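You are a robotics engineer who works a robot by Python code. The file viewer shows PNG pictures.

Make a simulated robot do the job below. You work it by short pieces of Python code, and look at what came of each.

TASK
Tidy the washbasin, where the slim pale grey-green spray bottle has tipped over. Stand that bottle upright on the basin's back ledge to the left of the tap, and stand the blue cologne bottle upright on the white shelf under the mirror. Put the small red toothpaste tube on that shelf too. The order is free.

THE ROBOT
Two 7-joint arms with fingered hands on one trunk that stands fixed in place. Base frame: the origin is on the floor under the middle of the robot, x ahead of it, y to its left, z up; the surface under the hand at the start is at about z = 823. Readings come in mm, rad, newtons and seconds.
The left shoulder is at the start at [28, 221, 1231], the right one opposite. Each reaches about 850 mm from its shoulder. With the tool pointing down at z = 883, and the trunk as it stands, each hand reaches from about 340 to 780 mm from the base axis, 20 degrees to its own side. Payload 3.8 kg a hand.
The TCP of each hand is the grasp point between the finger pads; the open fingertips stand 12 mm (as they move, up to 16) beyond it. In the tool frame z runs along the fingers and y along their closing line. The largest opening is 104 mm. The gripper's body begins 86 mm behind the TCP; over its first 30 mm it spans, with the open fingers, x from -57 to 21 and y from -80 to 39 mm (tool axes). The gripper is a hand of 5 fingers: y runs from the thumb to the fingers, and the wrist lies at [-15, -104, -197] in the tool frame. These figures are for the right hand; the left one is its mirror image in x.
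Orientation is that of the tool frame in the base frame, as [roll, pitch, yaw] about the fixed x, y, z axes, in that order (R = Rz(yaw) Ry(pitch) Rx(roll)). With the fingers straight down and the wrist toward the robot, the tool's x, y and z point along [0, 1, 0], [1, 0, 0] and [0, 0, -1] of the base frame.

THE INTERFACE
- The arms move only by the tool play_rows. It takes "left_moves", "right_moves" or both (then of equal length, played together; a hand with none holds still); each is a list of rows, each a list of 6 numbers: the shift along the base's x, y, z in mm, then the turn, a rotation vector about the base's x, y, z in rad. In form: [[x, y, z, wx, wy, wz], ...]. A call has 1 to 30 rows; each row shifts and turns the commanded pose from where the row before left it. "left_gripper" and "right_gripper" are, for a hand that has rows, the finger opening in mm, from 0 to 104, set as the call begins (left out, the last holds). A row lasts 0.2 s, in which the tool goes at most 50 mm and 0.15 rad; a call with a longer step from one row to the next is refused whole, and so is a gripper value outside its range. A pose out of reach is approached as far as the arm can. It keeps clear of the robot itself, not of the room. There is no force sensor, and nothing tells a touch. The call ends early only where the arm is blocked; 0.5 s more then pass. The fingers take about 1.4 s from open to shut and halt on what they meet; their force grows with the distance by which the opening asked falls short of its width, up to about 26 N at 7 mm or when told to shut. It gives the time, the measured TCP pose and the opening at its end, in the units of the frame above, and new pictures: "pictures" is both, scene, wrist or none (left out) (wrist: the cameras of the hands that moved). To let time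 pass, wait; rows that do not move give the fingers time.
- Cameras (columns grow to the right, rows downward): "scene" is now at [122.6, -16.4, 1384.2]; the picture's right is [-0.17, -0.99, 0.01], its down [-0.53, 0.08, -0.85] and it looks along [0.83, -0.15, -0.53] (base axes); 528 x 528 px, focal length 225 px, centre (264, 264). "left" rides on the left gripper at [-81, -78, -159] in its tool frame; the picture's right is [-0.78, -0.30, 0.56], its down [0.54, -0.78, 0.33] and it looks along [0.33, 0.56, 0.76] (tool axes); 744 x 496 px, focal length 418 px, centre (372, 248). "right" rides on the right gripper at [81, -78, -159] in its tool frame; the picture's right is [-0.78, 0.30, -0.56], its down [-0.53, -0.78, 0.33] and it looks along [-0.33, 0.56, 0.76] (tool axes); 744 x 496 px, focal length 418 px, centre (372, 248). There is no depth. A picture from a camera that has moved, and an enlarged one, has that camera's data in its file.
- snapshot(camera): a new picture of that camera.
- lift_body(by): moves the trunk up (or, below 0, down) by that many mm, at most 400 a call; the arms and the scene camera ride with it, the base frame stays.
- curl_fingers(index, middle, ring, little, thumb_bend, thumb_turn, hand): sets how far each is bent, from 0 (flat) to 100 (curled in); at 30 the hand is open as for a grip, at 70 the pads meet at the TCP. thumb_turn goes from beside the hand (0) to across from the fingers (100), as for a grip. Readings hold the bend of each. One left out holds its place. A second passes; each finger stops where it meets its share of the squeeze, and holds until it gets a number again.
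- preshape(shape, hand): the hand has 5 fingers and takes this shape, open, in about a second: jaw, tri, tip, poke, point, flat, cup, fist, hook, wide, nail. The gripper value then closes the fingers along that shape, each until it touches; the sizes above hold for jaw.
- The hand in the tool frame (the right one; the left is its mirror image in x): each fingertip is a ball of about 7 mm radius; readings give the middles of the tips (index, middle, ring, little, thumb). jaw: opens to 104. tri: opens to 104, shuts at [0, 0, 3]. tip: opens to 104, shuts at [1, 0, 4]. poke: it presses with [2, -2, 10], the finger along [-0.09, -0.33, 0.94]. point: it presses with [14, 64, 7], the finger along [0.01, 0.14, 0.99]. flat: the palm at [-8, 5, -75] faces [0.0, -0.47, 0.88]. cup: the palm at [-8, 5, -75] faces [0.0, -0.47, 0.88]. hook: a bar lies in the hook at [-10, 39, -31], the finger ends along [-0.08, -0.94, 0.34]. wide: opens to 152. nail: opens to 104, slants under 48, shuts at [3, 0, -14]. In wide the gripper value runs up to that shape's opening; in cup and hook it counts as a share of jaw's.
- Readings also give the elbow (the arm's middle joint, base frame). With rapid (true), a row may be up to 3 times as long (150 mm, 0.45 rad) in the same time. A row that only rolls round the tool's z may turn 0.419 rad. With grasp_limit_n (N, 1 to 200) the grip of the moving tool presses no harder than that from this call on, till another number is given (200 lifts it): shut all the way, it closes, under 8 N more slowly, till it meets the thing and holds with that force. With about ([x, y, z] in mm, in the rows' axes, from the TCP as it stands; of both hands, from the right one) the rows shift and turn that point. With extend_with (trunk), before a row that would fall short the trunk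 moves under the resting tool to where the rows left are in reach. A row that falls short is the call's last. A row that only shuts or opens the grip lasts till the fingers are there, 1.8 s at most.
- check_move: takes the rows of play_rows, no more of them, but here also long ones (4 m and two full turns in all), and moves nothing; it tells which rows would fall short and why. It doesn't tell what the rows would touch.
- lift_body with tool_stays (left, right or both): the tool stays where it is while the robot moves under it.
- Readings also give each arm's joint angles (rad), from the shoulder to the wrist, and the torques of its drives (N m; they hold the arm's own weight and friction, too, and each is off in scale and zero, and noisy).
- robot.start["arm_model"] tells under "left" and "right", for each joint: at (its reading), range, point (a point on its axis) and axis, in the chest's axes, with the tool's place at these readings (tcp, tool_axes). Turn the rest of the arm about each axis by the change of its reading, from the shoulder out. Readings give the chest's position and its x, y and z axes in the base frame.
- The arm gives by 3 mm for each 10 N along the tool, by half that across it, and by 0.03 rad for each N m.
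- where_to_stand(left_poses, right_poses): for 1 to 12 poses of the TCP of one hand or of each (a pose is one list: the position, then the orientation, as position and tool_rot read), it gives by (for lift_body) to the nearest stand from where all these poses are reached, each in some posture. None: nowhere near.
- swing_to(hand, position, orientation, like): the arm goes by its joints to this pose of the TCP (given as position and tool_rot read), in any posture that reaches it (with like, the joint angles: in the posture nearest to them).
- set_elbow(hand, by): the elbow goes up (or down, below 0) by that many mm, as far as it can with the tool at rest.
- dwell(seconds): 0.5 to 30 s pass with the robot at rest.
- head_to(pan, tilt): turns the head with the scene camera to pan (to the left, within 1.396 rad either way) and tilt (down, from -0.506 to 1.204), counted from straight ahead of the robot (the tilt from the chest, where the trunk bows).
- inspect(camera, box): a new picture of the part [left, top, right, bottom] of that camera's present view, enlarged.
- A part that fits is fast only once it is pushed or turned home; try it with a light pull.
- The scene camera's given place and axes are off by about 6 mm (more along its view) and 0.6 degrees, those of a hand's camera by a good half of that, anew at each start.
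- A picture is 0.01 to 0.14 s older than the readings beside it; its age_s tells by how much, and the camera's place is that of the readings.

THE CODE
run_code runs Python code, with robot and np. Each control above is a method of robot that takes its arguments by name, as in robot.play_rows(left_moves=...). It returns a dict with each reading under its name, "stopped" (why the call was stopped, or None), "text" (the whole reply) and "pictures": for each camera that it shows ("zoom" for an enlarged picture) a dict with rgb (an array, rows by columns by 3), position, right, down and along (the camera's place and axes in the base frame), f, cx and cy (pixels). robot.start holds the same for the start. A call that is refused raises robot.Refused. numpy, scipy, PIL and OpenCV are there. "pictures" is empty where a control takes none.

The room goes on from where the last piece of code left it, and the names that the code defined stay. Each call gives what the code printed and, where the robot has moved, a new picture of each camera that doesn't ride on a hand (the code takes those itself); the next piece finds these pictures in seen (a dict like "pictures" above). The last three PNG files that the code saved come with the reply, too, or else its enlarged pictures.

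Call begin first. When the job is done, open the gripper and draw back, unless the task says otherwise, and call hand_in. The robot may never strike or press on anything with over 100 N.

Request:
begin()

```text
The code runs in /workdir/runs/start0.
time: 0.0
left_position: [431.5, -5.3, 1535.8]
left_tool_rot: [3.141, 0.003, 1.573]
left_gripper_width: 103.6
left_shape: jaw
left_bend: [30.0, 30.0, 30.0, 30.0, 30.0, 97.0]
left_fingertips: [[-6.4, 57.5, 3.4], [11.3, 59.2, 3.3], [27.9, 59.5, -0.1], [43.3, 57.3, -19.5], [0.8, -59.9, 2.6]]
left_joint angles: [2.67, -0.173, -1.587, 0.328, -1.36, 1.908, -2.606]
left_joint torques: [9.74, 5.11, 1.36, -2.55, -0.41, -0.7, -0.02]
left_elbow: [171.1, 139.0, 1473.3]
right_position: [419.8, -366.9, 1429.5]
right_tool_rot: [-3.141, 0.001, 1.57]
right_gripper_width: 103.6
right_shape: jaw
right_bend: [30.0, 30.0, 30.0, 30.0, 30.0, 97.0]
right_fingertips: [[5.9, 57.5, 3.0], [-10.8, 59.6, 4.9], [-28.2, 59.3, 0.3], [-43.7, 57.4, -18.6], [0.3, -58.9, 1.7]]
right_joint angles: [2.241, 1.014, -1.087, 1.388, -1.681, 2.011, -2.798]
right_joint torques: [9.62, -6.62, 3.41, -0.52, -0.02, -0.73, -0.05]
right_elbow: [165.7, -453.7, 1344.8]
trunk travel left (down, up): [-305.0, 152.0]
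chest position: [-11.7, -0.3, 1233.4]
chest axes: [[0.9981, 0.0, -0.0622], [0.0, 1.0, 0.0001], [0.0622, -0.0001, 0.9981]]
head pan, tilt: [-0.169, 0.501]
at 0 s; pictures: scene
```

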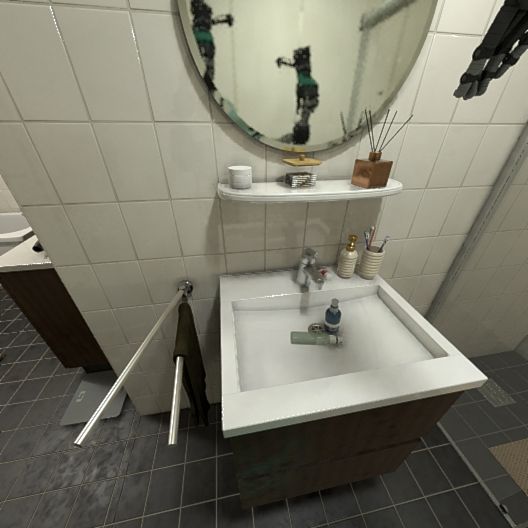

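```python
from PIL import Image
import json
print(robot.start.keys())
print(robot.start['arm_model'])
r=robot.inspect(camera='scene',box=[270,230,400,360]); p=r['pictures']['zoom']
Image.fromarray(p['rgb']).save('z1.png'); print({k:v for k,v in p.items() if k!='rgb'}, p['rgb'].shape)
r=robot.inspect(camera='scene',box=[205,80,425,300]); p=r['pictures']['zoom']
Image.fromarray(p['rgb']).save('z2.png'); print({k:v for k,v in p.items() if k!='rgb'})
```

```text
dict_keys(['stopped', 'text', 'time', 'left_position', 'left_tool_rot', 'left_gripper_width', 'left_shape', 'left_bend', 'left_fingertips', 'left_joint angles', 'left_joint torques', 'left_elbow', 'right_position', 'right_tool_rot', 'right_gripper_width', 'right_shape', 'right_bend', 'right_fingertips', 'right_joint angles', 'right_joint torques', 'right_elbow', 'trunk travel left (down, up)', 'chest position', 'chest axes', 'head pan, tilt', 'pictures', 'arm_model'])
{'left': {'at': [2.67123, -0.17314, -1.58738, 0.32847, -1.35891, 1.90712, -2.60578], 'range': [[-1.15192, 2.96706], [-0.40143, 2.56563], [-2.56563, 2.56563], [0.03491, 2.51327], [-2.86234, 2.86234], [-2.00713, 2.00713], [-3.00197, 3.00197]], 'point': [[39.8, 152.2, 0.2], [39.8, 221.2, 0.2], [78.9, 206.2, 77.2], [168.2, 141.9, 251.9], [216.4, 117.3, 346.6], [306.1, 10.2, 520.4], [341.9, 10.1, 478.6]], 'axis': [[0.0, -1.0, 0.0001], [-0.8915, 0.0001, 0.4531], [-0.4463, 0.1721, -0.8782], [0.8926, 0.0162, -0.4505], [-0.402, 0.4806, -0.7793], [0.3869, 0.8606, 0.3311], [-0.6507, 0.0004, 0.7594]], 'slides': [False, False, False, False, False, False, False], 'tcp': [422.7, -5.0, 330.1], 'tool_axes': [[-0.0008, 1.0, -0.0012], [0.998, 0.0009, 0.0626], [0.0626, -0.0011, -0.998]]}, 'right': {'at': [2.24065, 1.01404, -1.08751, 1.38736, -1.68058, 2.00992, -2.79759],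 'range': [[-1.15192, 2.96706], [-0.40143, 2.56563], [-2.56563, 2.56563], [0.03491, 2.51327], [-2.86234, 2.86234], [-2.00713, 2.00713], [-3.00197, 3.00197]], 'point': [[39.8, -151.9, 0.3], [39.8, -221.0, 0.3], [76.0, -295.3, 29.0], [169.6, -455.0, 120.7], [219.0, -450.2, 217.8], [301.8, -382.1, 413.4], [337.5, -382.1, 371.6]], 'axis': [[0.0, -1.0, 0.0001], [0.621, -0.0001, -0.7838], [0.4142, -0.8489, 0.3283], [-0.8591, -0.2455, 0.4491], [0.3711, 0.3054, 0.8769], [-0.2563, 0.9414, -0.2194], [0.65, -0.0001, -0.7599]], 'slides': [False, False, False, False, False, False, False], 'tcp': [418.2, -367.1, 223.0], 'tool_axes': [[0.0, 1.0, -0.0001], [0.9981, 0.0, 0.0618], [0.0618, -0.0001, -0.9981]]}}
{'position': array([ 122.6,  -16.4, 1384.2]), 'right': array([-0.169 , -0.9856,  0.0104]), 'down': array([-0.527 ,  0.0814, -0.846 ]), 'along': array([ 0.8329, -0.1484, -0.5331]), 'f': 914.7, 'cx': -24.4, 'cy': 138.1, 'age_s': 0.038} (528, 528, 3)
{'position': array([ 122.6,  -16.4, 1384.2]), 'right': array([-0.169 , -0.9856,  0.0104]), 'down': array([-0.527 ,  0.0814, -0.846 ]), 'along': array([ 0.8329, -0.1484, -0.5331]), 'f': 540.5, 'cx': 141.6, 'cy': 441.6, 'age_s': 0.038}
at 0 s; pictures: z1.png, z2.png
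```

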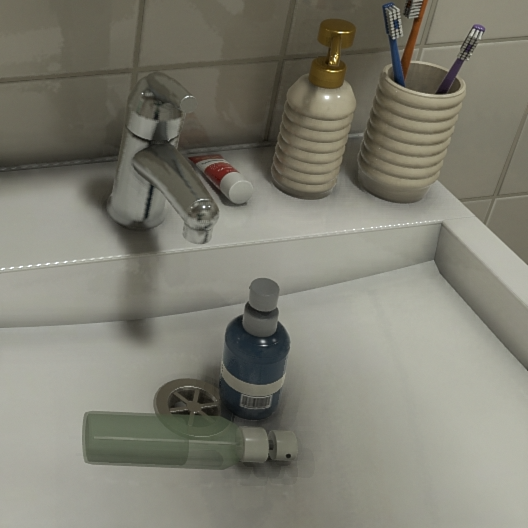

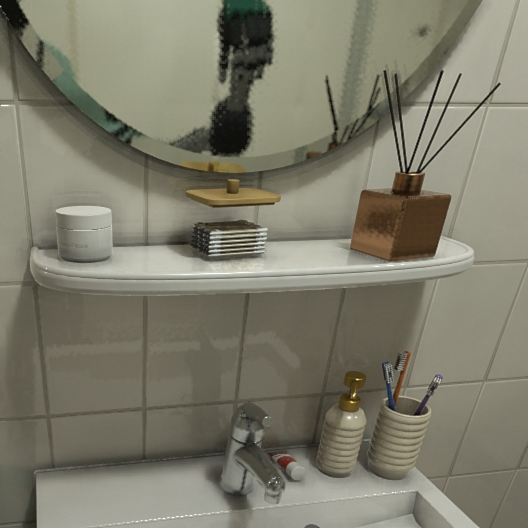

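```python
from scipy.spatial.transform import Rotation as Rot
import cv2
PICS={}
def keep(name,p,scale=1):
    PICS[name]=p
    im=Image.fromarray(p['rgb'])
    if scale!=1: im=im.resize((int(im.width*scale),int(im.height*scale)),Image.LANCZOS)
    im.save(name+'.png')
    return p
def snap(cam,name):
    r=robot.snapshot(camera=cam); return keep(name,r['pictures'][cam])
def zoom(cam,box,name):
    r=robot.inspect(camera=cam,box=box); return keep(name,r['pictures']['zoom'])
def ray(p,u,v):
    if isinstance(p,str): p=PICS[p]
    d=np.array(p['along'])+np.array(p['right'])*(u-p['cx'])/p['f']+np.array(p['down'])*(v-p['cy'])/p['f']
    return np.array(p['position'],float),d/np.linalg.norm(d)
def onz(p,u,v,z):
    o,d=ray(p,u,v); return o+d*(z-o[2])/d[2]
def onx(p,u,v,x):
    o,d=ray(p,u,v); return o+d*(x-o[0])/d[0]
def proj(p,X):
    if isinstance(p,str): p=PICS[p]
    d=np.array(X,float)-p['position']; z=d@p['along']
    return np.array([p['cx']+p['f']*(d@p['right'])/z,p['cy']+p['f']*(d@p['down'])/z])
def tri(*obs):
    A=np.zeros((3,3));b=np.zeros(3);rs=[]
    for p,u,v in obs:
        o,d=ray(p,u,v);M=np.eye(3)-np.outer(d,d);A+=M;b+=M@o;rs.append((o,M))
    X=np.linalg.solve(A,b)
    return X.round(1),[round(float(np.linalg.norm(M@(X-o))),1) for o,M in rs]
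np.set_printoptions(suppress=True,precision=3,linewidth=150)
zoom('scene',[270,230,400,360],'s1');zoom('scene',[205,80,425,300],'s2')
snap('scene','s0')
snap('left','l0');snap('right','r0')
for n in ['l0','r0']: print({k:v for k,v in PICS[n].items() if k!='rgb'})
```

```text
{'position': array([ 351.5,  -87. , 1694.4]), 'right': array([-0.295, -0.776, -0.558]), 'down': array([-0.777,  0.534, -0.332]), 'along': array([ 0.555,  0.336, -0.761]), 'f': 418.4, 'cx': 372.0, 'cy': 248.0, 'age_s': 0.031}
{'position': array([ 341.6, -286.8, 1589.7]), 'right': array([ 0.297, -0.776,  0.556]), 'down': array([-0.778, -0.535, -0.33 ]), 'along': array([ 0.554, -0.334, -0.762]), 'f': 418.4, 'cx': 372.0, 'cy': 248.0, 'age_s': 0.022}
at 0 s; pictures: s0.png, l0.png, r0.png
```

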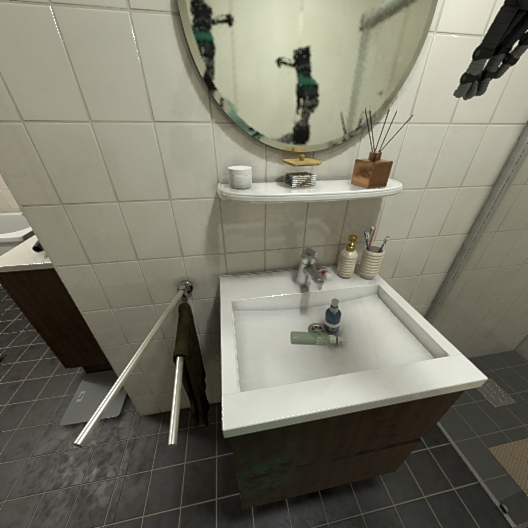

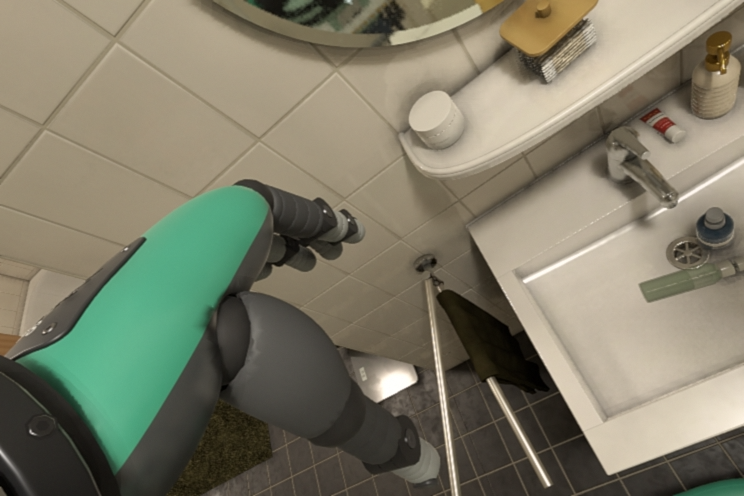

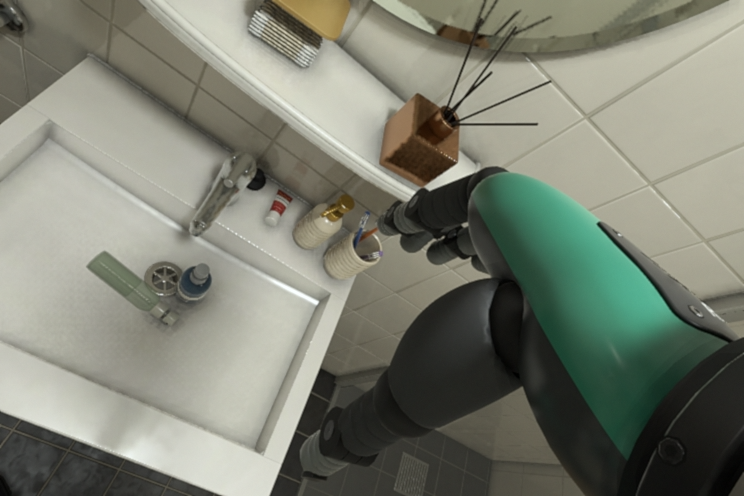

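```python
zoom('right',[70,130,400,350],'r1');zoom('left',[564,90,744,330],'l1');zoom('right',[130,0,490,240],'r2')
for n in ['r1','l1','r2']: print(PICS[n]['rgb'].shape,PICS[n]['f'])
```

```text
(496, 744, 3) 943.4
(496, 744, 3) 864.8
(496, 744, 3) 864.8
at 0 s; pictures: r1.png, l1.png, r2.png
```

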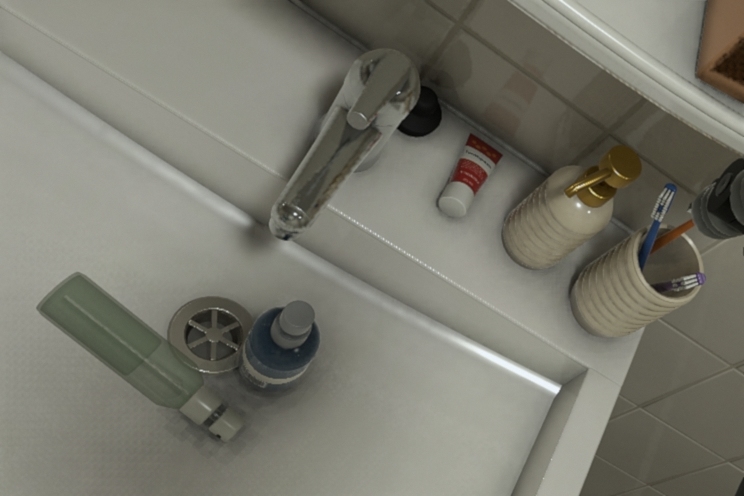

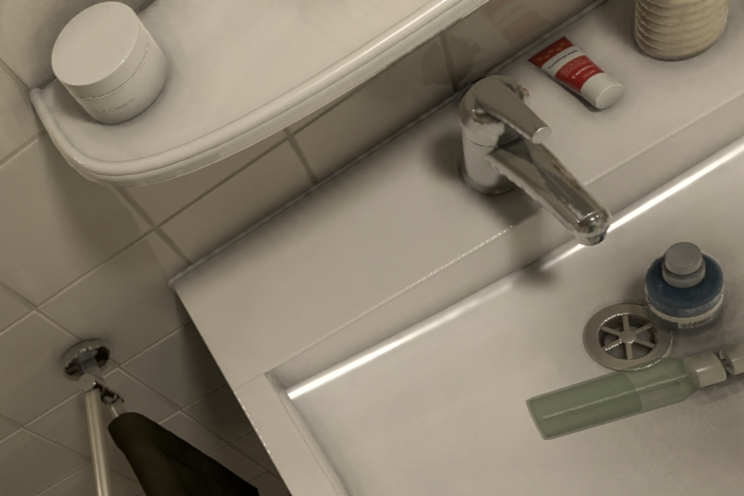

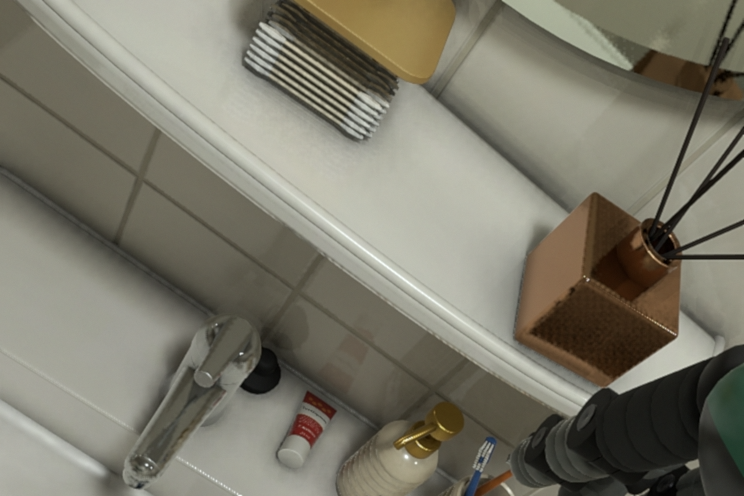

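```python
print('blue cap top',tri(('s1',264,287),('r1',298,316),('l1',684,257)))
print('drain',tri(('s1',194,405),('r1',212,334),('l1',628,337)))
print('green bottom',tri(('s1',84,437),('r1',58,290),('l1',536,419)))
print('green top',tri(('s1',297,446),('r1',234,431)))
print('green collar start',tri(('s1',244,443),('r1',191,400),('l1',694,371)))
print('tube cap end',tri(('s1',241,192),('r1',452,207),('l1',610,96)))
print('tube crimp R',tri(('r1',502,155),('l1',565,37)))
print('tube crimp L',tri(('r1',470,133),('l1',529,59)))
print('spout tip',tri(('s1',198,238),('r1',283,232),('l1',592,238)))
print('lever tip',tri(('s1',188,99),('r1',357,121),('l1',542,135)))
print('soap top',tri(('s1',337,26),('r1',624,163)))
print('back-left corner',tri(('s2',35,471),('l1',171,284),('r0',91,56)))
print('inner BL',tri(('s0',232,299),('l1',266,373),('r0',50,120)))
print('inner BR',tri(('s1',442,220),('r1',590,367)))
print('front-left',tri(('s0',223,432),('l0',608,474)))
print('inner FL',tri(('s0',241,392),('l0',605,420)))
print('inner FR',tri(('s0',451,355),('r0',259,454)))
print('jar top',tri(('s2',84,212),('l1',96,42)))
print('shelf left back',tri(('s2',35,248),('l1',36,92)))
print('shelf right back',tri(('s2',447,237),('r2',718,338)))
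print('knob top',tri(('s2',233,180),('l0',543,7)))
print('diff FL bottom',tri(('s2',393,261),('r2',515,336)))
print('diff FL top',tri(('s2',402,197),('r2',586,278)))
print('diff FR top',tri(('s2',452,195),('r2',678,334)))
print('diff BL top',tri(('s2',360,190),('r2',595,192)))
print('diff neck',tri(('s2',409,174),('r2',659,241)))
```

```text
blue cap top (array([ 595.3, -315.1,  929.6]), [4.6, 4.6, 7.8])
drain (array([ 593.8, -275.5,  812.4]), [5.7, 4.2, 7.6])
green bottom (array([ 563.7, -175.5,  829.1]), [4.8, 3.9, 6.6])
green top (array([ 532.5, -332.2,  829.4]), [4.5, 4.5])
green collar start (array([ 539.4, -290.5,  829.6]), [6.3, 2.6, 7.3])
tube cap end (array([ 757.1, -372.9,  895.9]), [5.0, 4.6, 8.0])
tube crimp R (array([ 860.3, -394.9,  851. ]), [5.5, 5.5])
tube crimp L (array([ 858.5, -359.5,  854.6]), [4.8, 4.8])
spout tip (array([ 634.9, -275.7,  949.5]), [4.9, 4.5, 8.3])
lever tip (array([ 684.6, -274.7, 1042.9]), [3.8, 4.4, 7.6])
soap top (array([ 784.8, -451.6, 1046. ]), [1.3, 1.3])
back-left corner (array([852.2,  30.9, 876.5]), [3.5, 9.7, 6.4])
inner BL (array([701.8,  -8.3, 886. ]), [4.9, 8.8, 4.6])
inner BR (array([ 707.9, -552. ,  880.8]), [2.2, 2.2])
front-left (array([330.3,  29.6, 872.7]), [5.8, 5.8])
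inner FL (array([398.2, -10.4, 879.6]), [6.9, 6.9])
inner FR (array([ 396.5, -540.1,  895.6]), [4.5, 4.5])
jar top (array([ 791.9,  -61.2, 1276.1]), [3.8, 3.8])
shelf left back (array([ 841.1,   -1.2, 1227. ]), [3.9, 3.9])
shelf right back (array([ 834.8, -562.9, 1232.3]), [11.0, 11.0])
knob top (array([ 776.2, -230.6, 1309.2]), [4.3, 4.3])
diff FL bottom (array([ 713.7, -414.4, 1230.4]), [4.3, 4.3])
diff FL top (array([ 718. , -413.2, 1296.9]), [0.2, 0.2])
diff FR top (array([ 730.3, -481.4, 1297.3]), [2.3, 2.3])
diff BL top (array([ 785.1, -399.4, 1295.8]), [0.5, 0.5])
diff neck (array([ 757.9, -439.5, 1316.5]), [2.0, 2.0])
at 0 s; pictures: none, as the robot has not moved
```

```python
from scipy.optimize import least_squares
AM=robot.start['arm_model']
ST=dict(robot.start)
def upd(r):
    global ST
    ST=r
    if r.get('stopped'): print('STOPPED',r['stopped'])
    return r
def Rrpy(rpy): return Rot.from_euler('xyz',rpy).as_matrix()
def rpy(R): return Rot.from_matrix(R).as_euler('xyz')
def pose(h,r=None):
    r=r or ST
    return np.array(r[h+'_position'],float),Rrpy(r[h+'_tool_rot'])
def chest(r=None):
    r=r or ST
    return np.array(r['chest position'],float),np.array(r['chest axes'],float).T
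def rotm(a,t):
    a=np.array(a,float);a=a/np.linalg.norm(a);K=np.array([[0,-a[2],a[1]],[a[2],0,-a[0]],[-a[1],a[0],0]])
    return np.eye(3)+np.sin(t)*K+(1-np.cos(t))*K@K
def fk(h,q,ch=None):
    m=AM[h];c,C=ch or chest()
    R=np.eye(3);t=np.zeros(3);pts=[]
    for i in range(7):
        p=np.array(m['point'][i]);Ri=rotm(m['axis'][i],q[i]-m['at'][i])
        pts.append(R@p+t)
        t=R@(p-Ri@p)+t;R=R@Ri
    P=R@np.array(m['tcp'])+t;RR=R@np.array(m['tool_axes']).T
    return c+C@P,C@RR,[c+C@p for p in pts]
def ik(h,P,R,q0,ch=None,w=0.5):
    rg=np.array(AM[h]['range']);q0=np.clip(q0,rg[:,0]+.021,rg[:,1]-.021)
    def f(q):
        p,r,_=fk(h,q,ch)
        return np.r_[p-P,200*Rot.from_matrix(r@R.T).as_rotvec(),w*(q-q0)]
    s=least_squares(f,q0,bounds=(rg[:,0]+.02,rg[:,1]-.02),max_nfev=60)
    return s.x,np.linalg.norm(s.fun[:6])
for h in ['left','right']:
    print(fk(h,ST[h+'_joint angles'])[:2],np.array(fk(h,ST[h+'_joint angles'])[2]))
    print('zero',np.array(fk(h,np.zeros(7))[2]),fk(h,np.zeros(7))[:2])
print(robot.start['text'])
```

```text
(array([ 431.07 ,   -4.964, 1536.151]), array([[-0.002,  1.   , -0.001],
       [ 1.   ,  0.002, -0.001],
       [-0.001, -0.001, -1.   ]])) [[  28.037  151.9   1231.139]
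 [  28.037  220.9   1231.146]
 [  71.945  205.904 1305.514]
 [ 172.144  141.614 1474.212]
 [ 226.26   117.07  1565.679]
 [ 326.814   10.071 1733.506]
 [ 359.88    10.017 1689.509]]
zero [[  28.037  151.9   1231.139]
 [  28.039  220.9   1231.133]
 [  22.629  220.994 1143.645]
 [  39.475  221.04   937.858]
 [   3.511  221.08   834.883]
 [ -10.302  221.008  612.316]
 [ -13.745  221.084  557.387]] (array([-59.227, 206.116, 394.543]), array([[ 0.  ,  0.76, -0.65],
       [ 1.  , -0.  ,  0.  ],
       [ 0.  , -0.65, -0.76]]))
(array([ 419.234, -367.428, 1430.095]), array([[-0.   ,  1.   , -0.   ],
       [ 1.   ,  0.   , -0.001],
       [-0.001, -0.   , -1.   ]])) [[  28.043 -152.2   1231.209]
 [  28.043 -221.3   1231.202]
 [  65.953 -295.601 1257.603]
 [ 165.041 -455.309 1343.337]
 [ 220.296 -450.459 1437.231]
 [ 314.892 -382.267 1627.382]
 [ 347.926 -382.301 1583.443]]
zero [[  28.043 -152.2   1231.209]
 [  28.038 -221.3   1231.213]
 [  22.619 -221.348 1143.887]
 [  39.477 -221.312  937.992]
 [   3.406 -221.296  835.077]
 [ -10.395 -221.262  612.443]
 [ -13.76  -221.281  557.574]] (array([ -59.194, -206.258,  394.688]), array([[ 0.  ,  0.76, -0.65],
       [ 1.  , -0.  ,  0.  ],
       [ 0.  , -0.65, -0.76]]))
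time: 0.0
left_position: [431.5, -5.3, 1535.8]
left_tool_rot: [3.141, 0.003, 1.573]
left_gripper_width: 103.6
left_shape: jaw
left_bend: [30.0, 30.0, 30.0, 30.0, 30.0, 97.0]
left_fingertips: [[-6.4, 57.5, 3.4], [11.3, 59.2, 3.3], [27.9, 59.5, -0.1], [43.3, 57.3, -19.5], [0.8, -59.9, 2.6]]
left_joint angles: [2.67, -0.173, -1.587, 0.328, -1.36, 1.908, -2.606]
left_joint torques: [9.74, 5.11, 1.36, -2.55, -0.41, -0.7, -0.02]
left_elbow: [171.1, 139.0, 1473.3]
right_position: [419.8, -366.9, 1429.5]
right_tool_rot: [-3.141, 0.001, 1.57]
right_gripper_width: 103.6
right_shape: jaw
right_bend: [30.0, 30.0, 30.0, 30.0, 30.0, 97.0]
right_fingertips: [[5.9, 57.5, 3.0], [-10.8, 59.6, 4.9], [-28.2, 59.3, 0.3], [-43.7, 57.4, -18.6], [0.3, -58.9, 1.7]]
right_joint angles: [2.241, 1.014, -1.087, 1.388, -1.681, 2.011, -2.798]
right_joint torques: [9.62, -6.62, 3.41, -0.52, -0.02, -0.73, -0.05]
right_elbow: [165.7, -453.7, 1344.8]
trunk travel left (down, up): [-305.0, 152.0]
chest position: [-11.7, -0.3, 1233.4]
chest axes: [[0.9981, 0.0, -0.0622], [0.0, 1.0, 0.0001], [0.0622, -0.0001, 0.9981]]
head pan, tilt: [-0.169, 0.501]
at 0 s; pictures: none, as the robot has not moved
```

```python
def Rz(d): return rotm([0,0,1],np.radians(d))
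def Ry(d): return rotm([0,1,0],np.radians(d))
def Rx(d): return rotm([1,0,0],np.radians(d))
R0R=np.array([[0,0,1],[0,-1,0],[1,0,0]],float).T
R0L=np.array([[0,0,-1],[0,1,0],[1,0,0]],float).T
RD=np.array([[0,1,0],[1,0,0],[0,0,-1]],float).T
def side(h,a,psi,roll=0): return Rz(psi)@Ry(a)@Rx(roll)@(R0R if h=='right' else R0L)
def iks(h,P,R,ch=None,n=12,seed=0,show=True):
    rg=np.array(AM[h]['range']);rs=np.random.RandomState(seed);out=[]
    for k in range(n):
        q0=rs.uniform(rg[:,0]*.6,rg[:,1]*.6) if k else np.array([0.5,0.4,0,1.2,0,0.1,0])
        q,e=ik(h,np.array(P,float),R,q0,ch,w=0.05)
        if e<1.5: out.append((float(np.min(np.minimum(q-rg[:,0],rg[:,1]-q))),q,fk(h,q,ch)[2][3]))
    out.sort(key=lambda t:-t[0])
    if show:
        print(h,P,len(out))
        for m,q,e in out[:4]: print('   ',round(m,2),q.round(2),e.round(0))
    return out
iks('right',[480,-330,1120],side('right',40,30))
iks('right',[595,-315,875],side('right',40,30))
iks('right',[745,-335,1290],side('right',40,20))
iks('right',[770,-372,895],side('right',45,10))
iks('left',[550,-240,832],RD)
iks('left',[770,-130,965],side('left',0,-30))
iks('left',[450,-60,1100],RD)
print(robot.where_to_stand(right_poses=[[595,-315,875,*rpy(side('right',40,30))],[745,-335,1290,*rpy(side('right',40,20))]])['text'])
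print(robot.where_to_stand(right_poses=[[770,-372,895,*rpy(side('right',45,10))]])['text'])
print(robot.where_to_stand(left_poses=[[550,-240,832,*rpy(RD)]])['text'])
```

```text
right [480, -330, 1120] 10
    0.1 [ 0.98  1.72 -0.93  2.41  0.65 -1.03  2.41] [  23. -514. 1257.]
    0.1 [ 0.06  0.79  0.27  2.41  0.44 -1.46  1.69] [  57. -434. 1031.]
    0.1 [ 0.17  0.49  0.28  2.41  0.31 -1.56  1.43] [  83. -365.  982.]
    0.1 [ 0.24  0.28  0.31  2.41  0.2  -1.61  1.23] [ 104. -311.  962.]
right [595, -315, 875] 8
    0.75 [ 0.13  0.35 -0.03  1.7  -0.05 -0.79  1.57] [  76. -320.  959.]
    0.73 [ 0.13  0.33 -0.02  1.7  -0.05 -0.78  1.54] [  76. -314.  957.]
    0.49 [ 0.57  1.01 -0.94  1.7  -0.04 -0.82  2.51] [ 128. -457. 1087.]
    0.41 [ 0.16  0.01  0.23  1.7  -0.04 -0.77  1.14] [  86. -231.  944.]
right [745, -335, 1290] 12
    0.67 [ 1.58  0.58 -0.85  1.08  0.48 -1.34  1.76] [ 284. -364. 1237.]
    0.6 [ 1.41  0.37 -0.37  1.08  0.11 -1.4   1.53] [ 303. -318. 1199.]
    0.6 [ 1.39  0.31 -0.25  1.08  0.   -1.41  1.47] [ 307. -302. 1192.]
    0.56 [ 1.37  0.16 -0.02  1.08 -0.21 -1.39  1.34] [ 314. -268. 1185.]
right [770, -372, 895] 10
    0.44 [ 1.05  0.04  0.33  0.47 -0.91 -0.63  1.86] [ 287. -243. 1094.]
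    0.44 [ 1.04  0.06  0.26  0.47 -0.86 -0.65  1.88] [ 286. -246. 1093.]
    0.44 [ 1.04  0.14 -0.07  0.47 -0.6  -0.69  1.97] [ 284. -261. 1093.]
    0.44 [ 1.15  0.33 -1.    0.47  0.09 -0.74  2.26] [ 287. -293. 1114.]
left [550, -240, 832] 0
left [770, -130, 965] 0
left [450, -60, 1100] 9
    0.1 [ 1.36  0.21 -1.13  1.86  0.71 -1.9   1.29] [ 312.  254. 1164.]
    0.1 [ 1.35  0.2  -1.12  1.86  0.7  -1.91  1.28] [ 311.  253. 1162.]
    0.08 [ 2.87 -0.26 -2.48  1.86  2.24 -0.52  1.42] [ 140.  129. 1486.]
    0.08 [ 1.32  0.19 -1.1   1.86  0.67 -1.93  1.26] [ 310.  250. 1155.]
by: 0.0
by: -300.0
by: -300.0
at 0 s; pictures: scene
```

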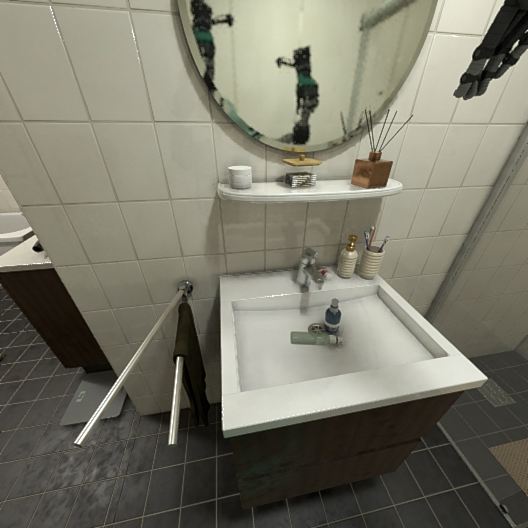

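```python
def simswing(h,q1,n=11):
    q0=np.array(ST[h+'_joint angles'])
    for t in np.linspace(0,1,n):
        P,R,pts=fk(h,q0+(q1-q0)*t)
        print(round(t,2),'tcp',P.round(0),'wr',pts[5].round(0),'el',pts[3].round(0))
Pv=np.array([520,-340,1150.]);Rv=side('right',40,30)
q,e=ik('right',Pv,Rv,np.array([0.4,0.6,0,2.1,0.2,-1.4,1.6]),w=0.3);print(q,e)
simswing('right',q)
```

```text
[ 0.351  0.65   0.181  2.254  0.392 -1.561  1.518] 0.00022649128832769725
0.0 tcp [ 419. -367. 1430.] wr [ 315. -382. 1627.] el [ 165. -455. 1343.]
0.1 tcp [ 468. -247. 1440.] wr [ 345. -352. 1594.] el [ 189. -450. 1321.]
0.2 tcp [ 470. -145. 1479.] wr [ 368. -328. 1557.] el [ 208. -444. 1294.]
0.3 tcp [ 452.  -99. 1540.] wr [ 383. -310. 1519.] el [ 222. -439. 1262.]
0.4 tcp [ 450. -117. 1596.] wr [ 391. -299. 1480.] el [ 231. -434. 1226.]
0.5 tcp [ 477. -179. 1614.] wr [ 394. -294. 1441.] el [ 231. -428. 1188.]
0.6 tcp [ 525. -250. 1576.] wr [ 391. -294. 1403.] el [ 225. -423. 1149.]
0.7 tcp [ 569. -306. 1490.] wr [ 383. -299. 1365.] el [ 210. -418. 1112.]
0.8 tcp [ 587. -335. 1376.] wr [ 370. -308. 1330.] el [ 188. -413. 1076.]
0.9 tcp [ 571. -343. 1258.] wr [ 352. -318. 1296.] el [ 158. -407. 1045.]
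1.0 tcp [ 520. -340. 1150.] wr [ 329. -330. 1265.] el [ 121. -402. 1020.]
at 0 s; pictures: none, as the robot has not moved
```

```python
Pl=np.array([540,60,1150.]);Rl=side('left',35,-45)
o=iks('left',Pl,Rl)
ql,e=ik('left',Pl,Rl,np.array([0.6,0.3,0,1.9,0.2,-1.2,1.5]),w=0.3);print(ql,e)
simswing('left',ql)
```

```text
left [ 540.   60. 1150.] 11
    0.32 [ 1.21  0.76 -1.08  2.19  0.39 -1.48  2.32] [ 244.  403. 1149.]
    0.32 [ 0.64  0.23 -0.49  2.19 -0.02 -1.61  1.69] [ 207.  275. 1005.]
    0.32 [ 0.61  0.18 -0.46  2.19 -0.06 -1.61  1.64] [202. 261. 998.]
    0.32 [ 0.55  0.04 -0.39  2.19 -0.16 -1.59  1.49] [188. 220. 985.]
[ 0.592  0.142 -0.44   2.189 -0.086 -1.604  1.595] 0.0005201097304132126
0.0 tcp [ 431.   -5. 1536.] wr [ 327.   10. 1734.] el [ 172.  142. 1474.]
0.1 tcp [ 484. -127. 1478.] wr [ 396.  -25. 1657.] el [ 218.  151. 1443.]
0.2 tcp [ 483. -232. 1455.] wr [ 436.  -53. 1580.] el [ 258.  160. 1403.]
0.3 tcp [ 468. -290. 1474.] wr [ 453.  -70. 1511.] el [ 289.  170. 1356.]
0.4 tcp [ 474. -291. 1509.] wr [ 453.  -75. 1453.] el [ 310.  181. 1303.]
0.5 tcp [ 512. -246. 1524.] wr [ 445.  -68. 1406.] el [ 320.  191. 1246.]
0.6 tcp [ 562. -180. 1495.] wr [ 433.  -48. 1369.] el [ 318.  203. 1188.]
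0.7 tcp [ 600. -111. 1426.] wr [ 418.  -18. 1336.] el [ 304.  214. 1132.]
0.8 tcp [ 610.  -48. 1336.] wr [ 400.   20. 1306.] el [ 279.  226. 1079.]
0.9 tcp [ 590.    8. 1240.] wr [ 376.   63. 1277.] el [ 243.  238. 1032.]
1.0 tcp [ 540.   60. 1150.] wr [ 346.  106. 1251.] el [198. 250. 994.]
at 0 s; pictures: none, as the robot has not moved
```

```python
def mkrows(P0,R0,P1,R1,step=30,astep=0.1,n=None):
    d=np.array(P1,float)-P0;w=Rot.from_matrix(R1@R0.T).as_rotvec()
    n=n or max(1,int(np.ceil(max(np.linalg.norm(d)/step,np.linalg.norm(w)/astep))))
    return [[*map(float,d/n),*map(float,w/n)]]*n
CMD={h:pose(h) for h in ['left','right']}
def show(h):
    P,R=pose(h);print(h,'P',P,'rpy',ST[h+'_tool_rot'],'w',ST[h+'_gripper_width'],'q',ST[h+'_joint angles'],'el',ST[h+'_elbow'],'t',ST['time'])
def go(h,P1,R1=None,step=30,astep=0.1,grip=None,frm=None,**kw):
    P0,R0=frm or CMD[h]
    if R1 is None:R1=R0
    rows=mkrows(P0,R0,P1,R1,step,astep)
    while rows:
        a={h+'_moves':rows[:30]};rows=rows[30:]
        if grip is not None:a[h+'_gripper']=grip
        r=upd(robot.play_rows(**a,**kw))
        if r['stopped']: break
    CMD[h]=(np.array(P1,float),R1)
    P,R=pose(h)
    e=P-CMD[h][0];ew=Rot.from_matrix(R@R1.T).as_rotvec()
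    if r['stopped'] or np.linalg.norm(e)>6:
        print('!!',r['text'][:600]);CMD[h]=(P,R)
    show(h);print('   err',e.round(1),ew.round(3))
    return r
def chk(h,P1,R1=None,step=30,astep=0.1):
    P0,R0=CMD[h]
    if R1 is None:R1=R0
    print(robot.check_move(**{h+'_moves':mkrows(P0,R0,P1,R1,step,astep)[:30]})['text'])
def swing(h,P,R,like=None):
    a=dict(hand=h,position=[float(x) for x in P],orientation=[float(x) for x in rpy(R)])
    if like is not None:a['like']=[float(x) for x in like]
    r=upd(robot.swing_to(**a));CMD[h]=(np.array(P,float),R);show(h);return r
chk('left',[420,280,1480])
r=go('left',[420,280,1480],step=40)
print(r['text'])
```

```text
every row is in reach
left fingertips at the last pose, as now bent (base frame): [[478.0, 274.0, 1478.0], [479.0, 291.0, 1477.0], [480.0, 308.0, 1481.0], [477.0, 323.0, 1500.0], [361.0, 280.0, 1479.0]]
left P [ 418.3  279.4 1479.4] rpy [3.141, 0.003, 1.571] w 103.6 q [2.635, 0.813, -1.574, 1.264, -1.408, 1.885, -2.663] el [150.1, 411.2, 1419.0] t 2.3
   err [-1.7 -0.6 -0.6] [-0.    -0.    -0.002]
time: 2.3
left_position: [418.3, 279.4, 1479.4]
left_tool_rot: [3.141, 0.003, 1.571]
left_gripper_width: 103.6
left_shape: jaw
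left_bend: [30.0, 30.0, 30.0, 30.0, 30.0, 97.0]
left_fingertips: [[-6.4, 57.5, 3.4], [11.3, 59.2, 3.3], [27.9, 59.5, -0.1], [43.3, 57.3, -19.5], [0.8, -59.9, 2.6]]
left_joint angles: [2.635, 0.813, -1.574, 1.264, -1.408, 1.885, -2.663]
left_joint torques: [9.3, -6.39, 4.77, -2.48, -0.44, -0.62, -0.05]
left_elbow: [150.1, 411.2, 1419.0]
right_position: [419.5, -367.1, 1428.7]
right_tool_rot: [-3.141, 0.001, 1.57]
right_gripper_width: 103.6
right_shape: jaw
right_bend: [30.0, 30.0, 30.0, 30.0, 30.0, 97.0]
right_fingertips: [[5.9, 57.5, 3.0], [-10.8, 59.6, 4.9], [-28.2, 59.3, 0.3], [-43.7, 57.4, -18.6], [0.3, -58.9, 1.7]]
right_joint angles: [2.239, 1.016, -1.087, 1.389, -1.681, 2.009, -2.798]
right_joint torques: [9.52, -6.68, 3.47, -0.24, 0.01, -0.74, -0.05]
right_elbow: [165.7, -453.7, 1344.8]
left joints allow a turn about the tool's z of: [0.349, -1.047]
trunk travel left (down, up): [-305.0, 152.0]
chest position: [-11.8, -0.8, 1233.7]
chest axes: [[0.9981, 0.0, -0.0619], [0.0, 1.0, 0.0006], [0.0619, -0.0006, 0.9981]]
head pan, tilt: [-0.169, 0.501]
at 2 s; pictures: scene
```

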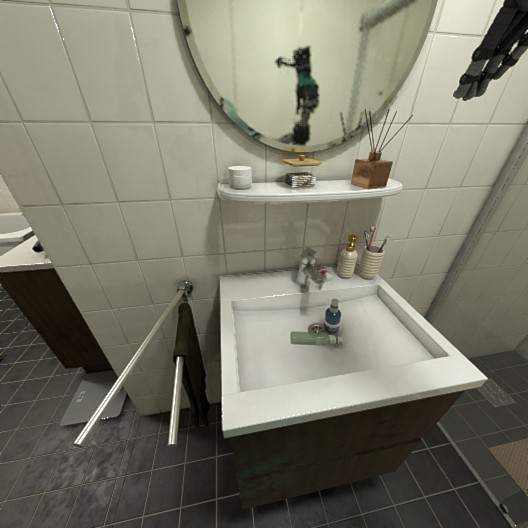

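```python
r=swing('right',Pv,Rv,q)
snap('right','r3');print({k:v for k,v in PICS['r3'].items() if k!='rgb'})
```

```text
right P [ 520.1 -339.3 1150.4] rpy [-3.14, -0.877, 0.522] w 103.5 q [0.199, 1.293, 0.063, 2.255, 0.663, -1.244, 2.037] el [67.5, -503.6, 1158.1] t 7.9
{'position': array([ 421. , -305.6, 1314.2]), 'right': array([-0.652, -0.719, -0.241]), 'down': array([-0.463,  0.629, -0.624]), 'along': array([ 0.601, -0.296, -0.743]), 'f': 418.4, 'cx': 372.0, 'cy': 248.0, 'age_s': 0.05}
at 8 s; pictures: scene, r3.png
```

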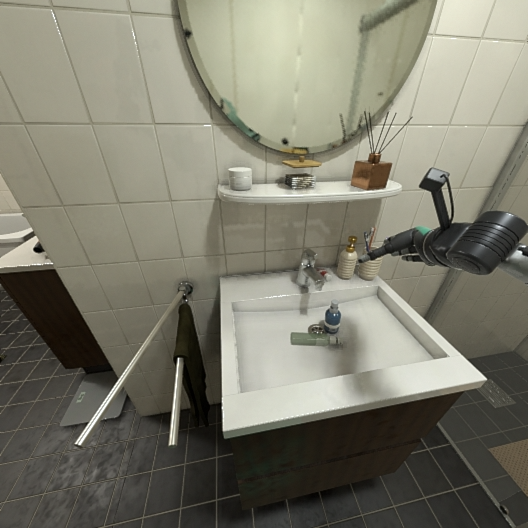

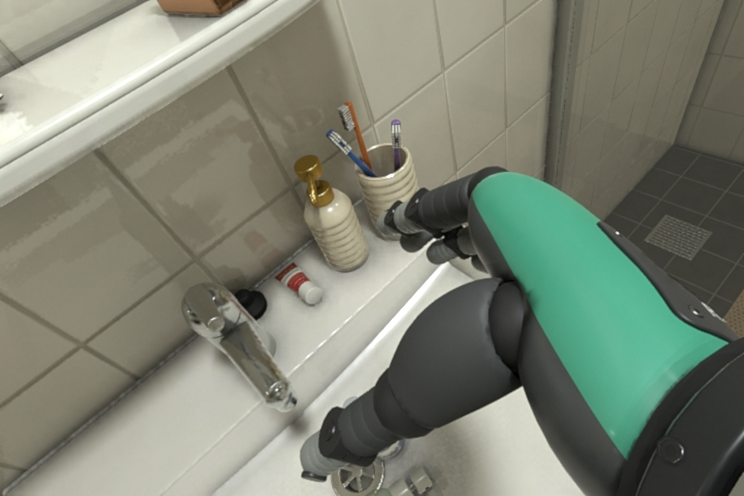

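```python
zoom('scene',[340,140,528,328],'s3');zoom('right',[160,200,430,420],'r4')
Pl=np.array([520,150,1180.]);Rl=side('left',35,-35)
ql,e=ik('left',Pl,Rl,np.array([0.4,0.8,0,2.1,0.2,-1.4,1.7]),w=0.3);print(ql,e)
simswing('left',ql)
```

```text
[ 0.683  0.486 -0.406  2.322  0.109 -1.754  1.835] 0.003016070617077797
0.0 tcp [ 419.  281. 1479.] wr [ 315.  296. 1677.] el [ 146.  414. 1420.]
0.1 tcp [ 469.  146. 1466.] wr [ 357.  249. 1630.] el [ 182.  407. 1400.]
0.2 tcp [ 470.   28. 1478.] wr [ 384.  208. 1580.] el [ 214.  400. 1373.]
0.3 tcp [ 454.  -42. 1516.] wr [ 399.  174. 1529.] el [ 241.  393. 1340.]
0.4 tcp [ 452.  -55. 1557.] wr [ 403.  149. 1481.] el [ 261.  386. 1300.]
0.5 tcp [ 478.  -27. 1572.] wr [ 399.  133. 1437.] el [ 274.  379. 1257.]
0.6 tcp [ 521.   18. 1544.] wr [ 389.  125. 1399.] el [ 278.  372. 1211.]
0.7 tcp [ 558.   61. 1475.] wr [ 375.  126. 1364.] el [ 273.  366. 1164.]
0.8 tcp [ 574.   94. 1382.] wr [ 359.  133. 1334.] el [ 259.  359. 1117.]
0.9 tcp [ 562.  122. 1280.] wr [ 341.  145. 1306.] el [ 235.  353. 1074.]
1.0 tcp [ 520.  150. 1180.] wr [ 321.  162. 1281.] el [ 203.  347. 1035.]
at 8 s; pictures: s3.png, r4.png
```

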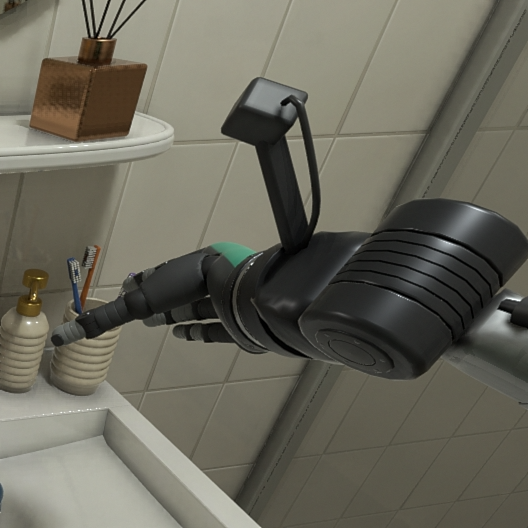

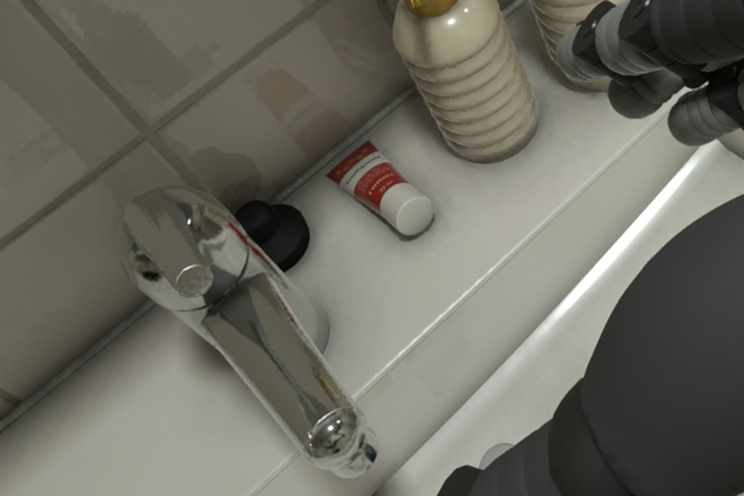

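```python
r=swing('left',Pl,Rl,ql)
snap('left','l2')
```

```text
left P [ 519.9  150.  1179.3] rpy [3.139, 0.96, 2.53] w 103.6 q [1.339, 1.019, -1.098, 2.325, 0.539, -1.552, 2.431] el [198.7, 455.0, 1194.4] t 13.7
at 14 s; pictures: scene, l2.png
```

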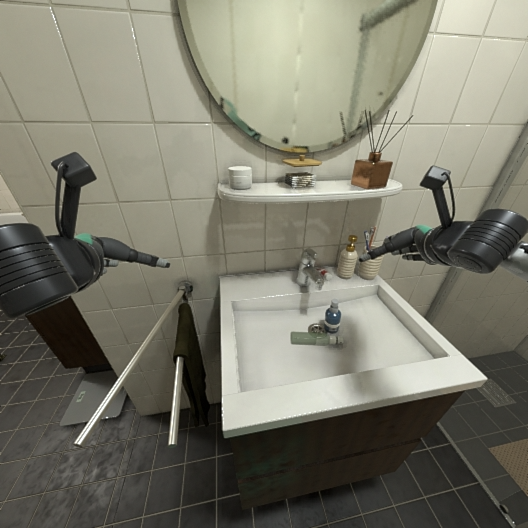

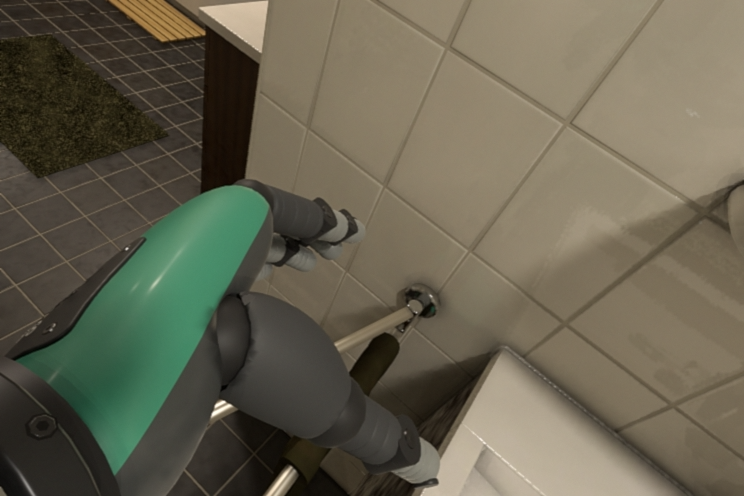

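```python
go('right',[520,-460,1090],side('right',45,55));snap('right','rA')
go('right',[500,-360,1040],side('right',50,25));snap('right','rB')
go('right',[560,-340,1390],side('right',35,35));snap('right','rC')
```

```text
right P [ 518.8 -460.8 1089. ] rpy [3.139, -0.787, 0.961] w 103.5 q [-0.131, 1.159, 0.478, 1.766, 1.358, -0.932, 0.855] el [33.5, -491.9, 1126.7] t 15.3
   err [-1.2 -0.8 -1. ] [ 0.    -0.002 -0.001]
right P [ 501.1 -359.1 1039.9] rpy [-3.14, -0.7, 0.43] w 103.5 q [0.042, 1.169, -0.003, 2.243, 0.445, -1.332, 2.019] el [55.5, -487.7, 1117.4] t 17.0
   err [ 1.1  0.9 -0.1] [ 0.002 -0.001 -0.005]
right P [ 560.3 -339.  1389.6] rpy [-3.137, -0.959, 0.613] w 103.5 q [1.358, 0.888, -0.319, 1.759, 0.801, -1.684, 1.569] el [217.8, -441.1, 1207.5] t 19.9
   err [ 0.3  1.  -0.4] [0.002 0.002 0.006]
at 20 s; pictures: scene, rA.png, rB.png, rC.png
```

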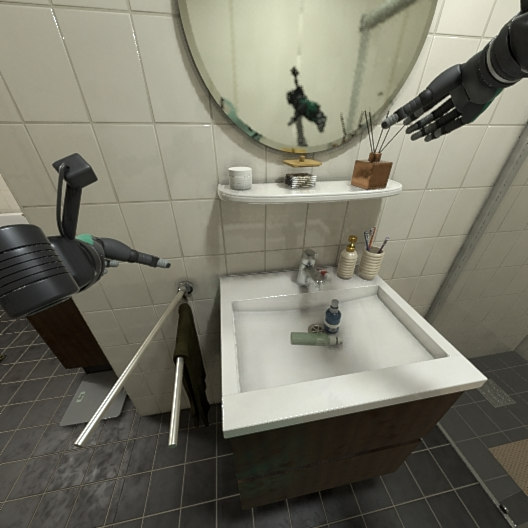

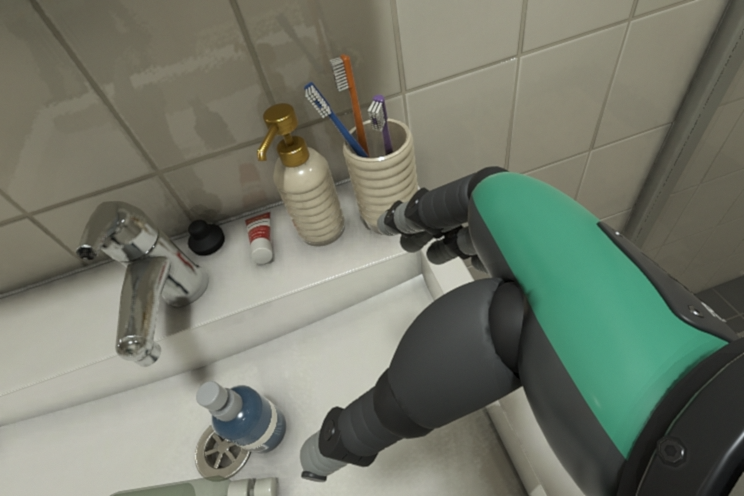

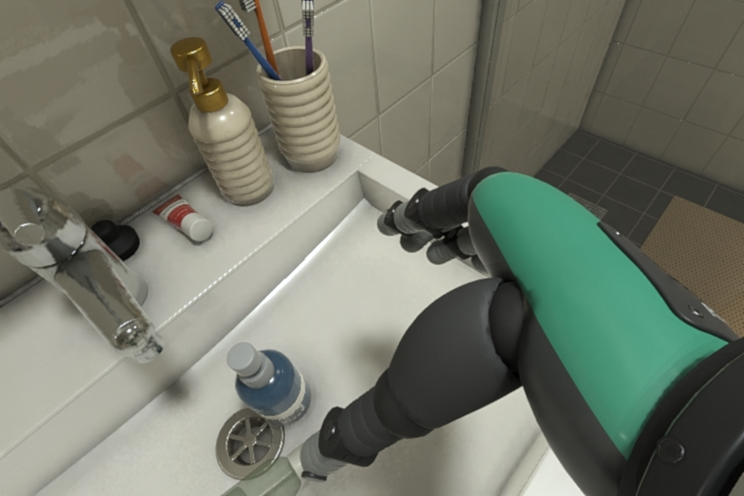

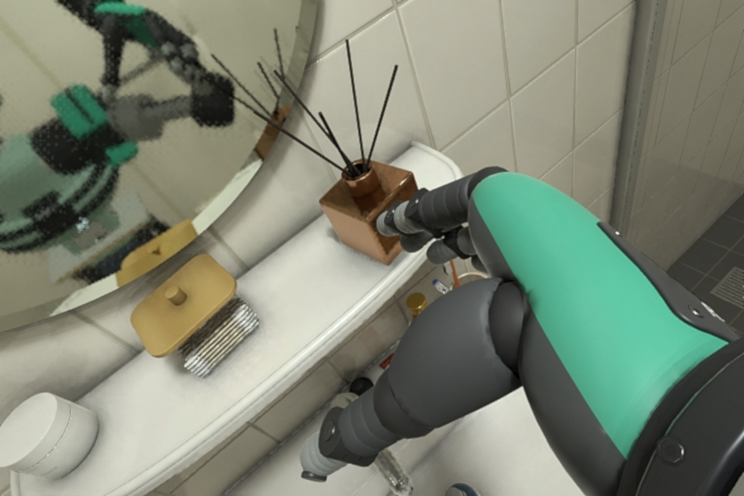

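```python
zoom('scene',[360,0,528,168],'s4')
go('right',[560,-470,1330],side('right',25,60));snap('right','rD')
go('left',[500,-40,1090],side('left',50,-55));snap('left','lA')
go('left',[520,-120,1080],side('left',55,-25));snap('left','lB')
```

```text
right P [ 558.9 -469.  1329.5] rpy [-3.128, -1.138, 1.035] w 103.6 q [1.026, 1.004, 0.094, 1.316, 1.391, -1.382, 0.824] el [172.7, -467.1, 1168.1] t 21.4
   err [-1.1  1.  -0.5] [0.006 0.003 0.   ]
left P [ 497.8  -39.6 1088.9] rpy [3.138, 0.699, 2.178] w 103.6 q [1.37, 0.492, -1.33, 2.066, 0.513, -1.592, 2.272] el [291.7, 335.3, 1165.9] t 23.7
   err [-2.2  0.4 -1.1] [ 0.001 -0.003 -0.001]
left P [ 520.  -121.  1078.8] rpy [-3.14, 0.608, 2.706] w 103.6 q [1.468, -0.108, -1.412, 1.424, 0.529, -1.983, 2.599] el [312.9, 161.2, 1188.2] t 25.3
   err [ 0.  -1.  -1.2] [ 0.     0.003 -0.   ]
at 25 s; pictures: scene, rD.png, lA.png, lB.png
```

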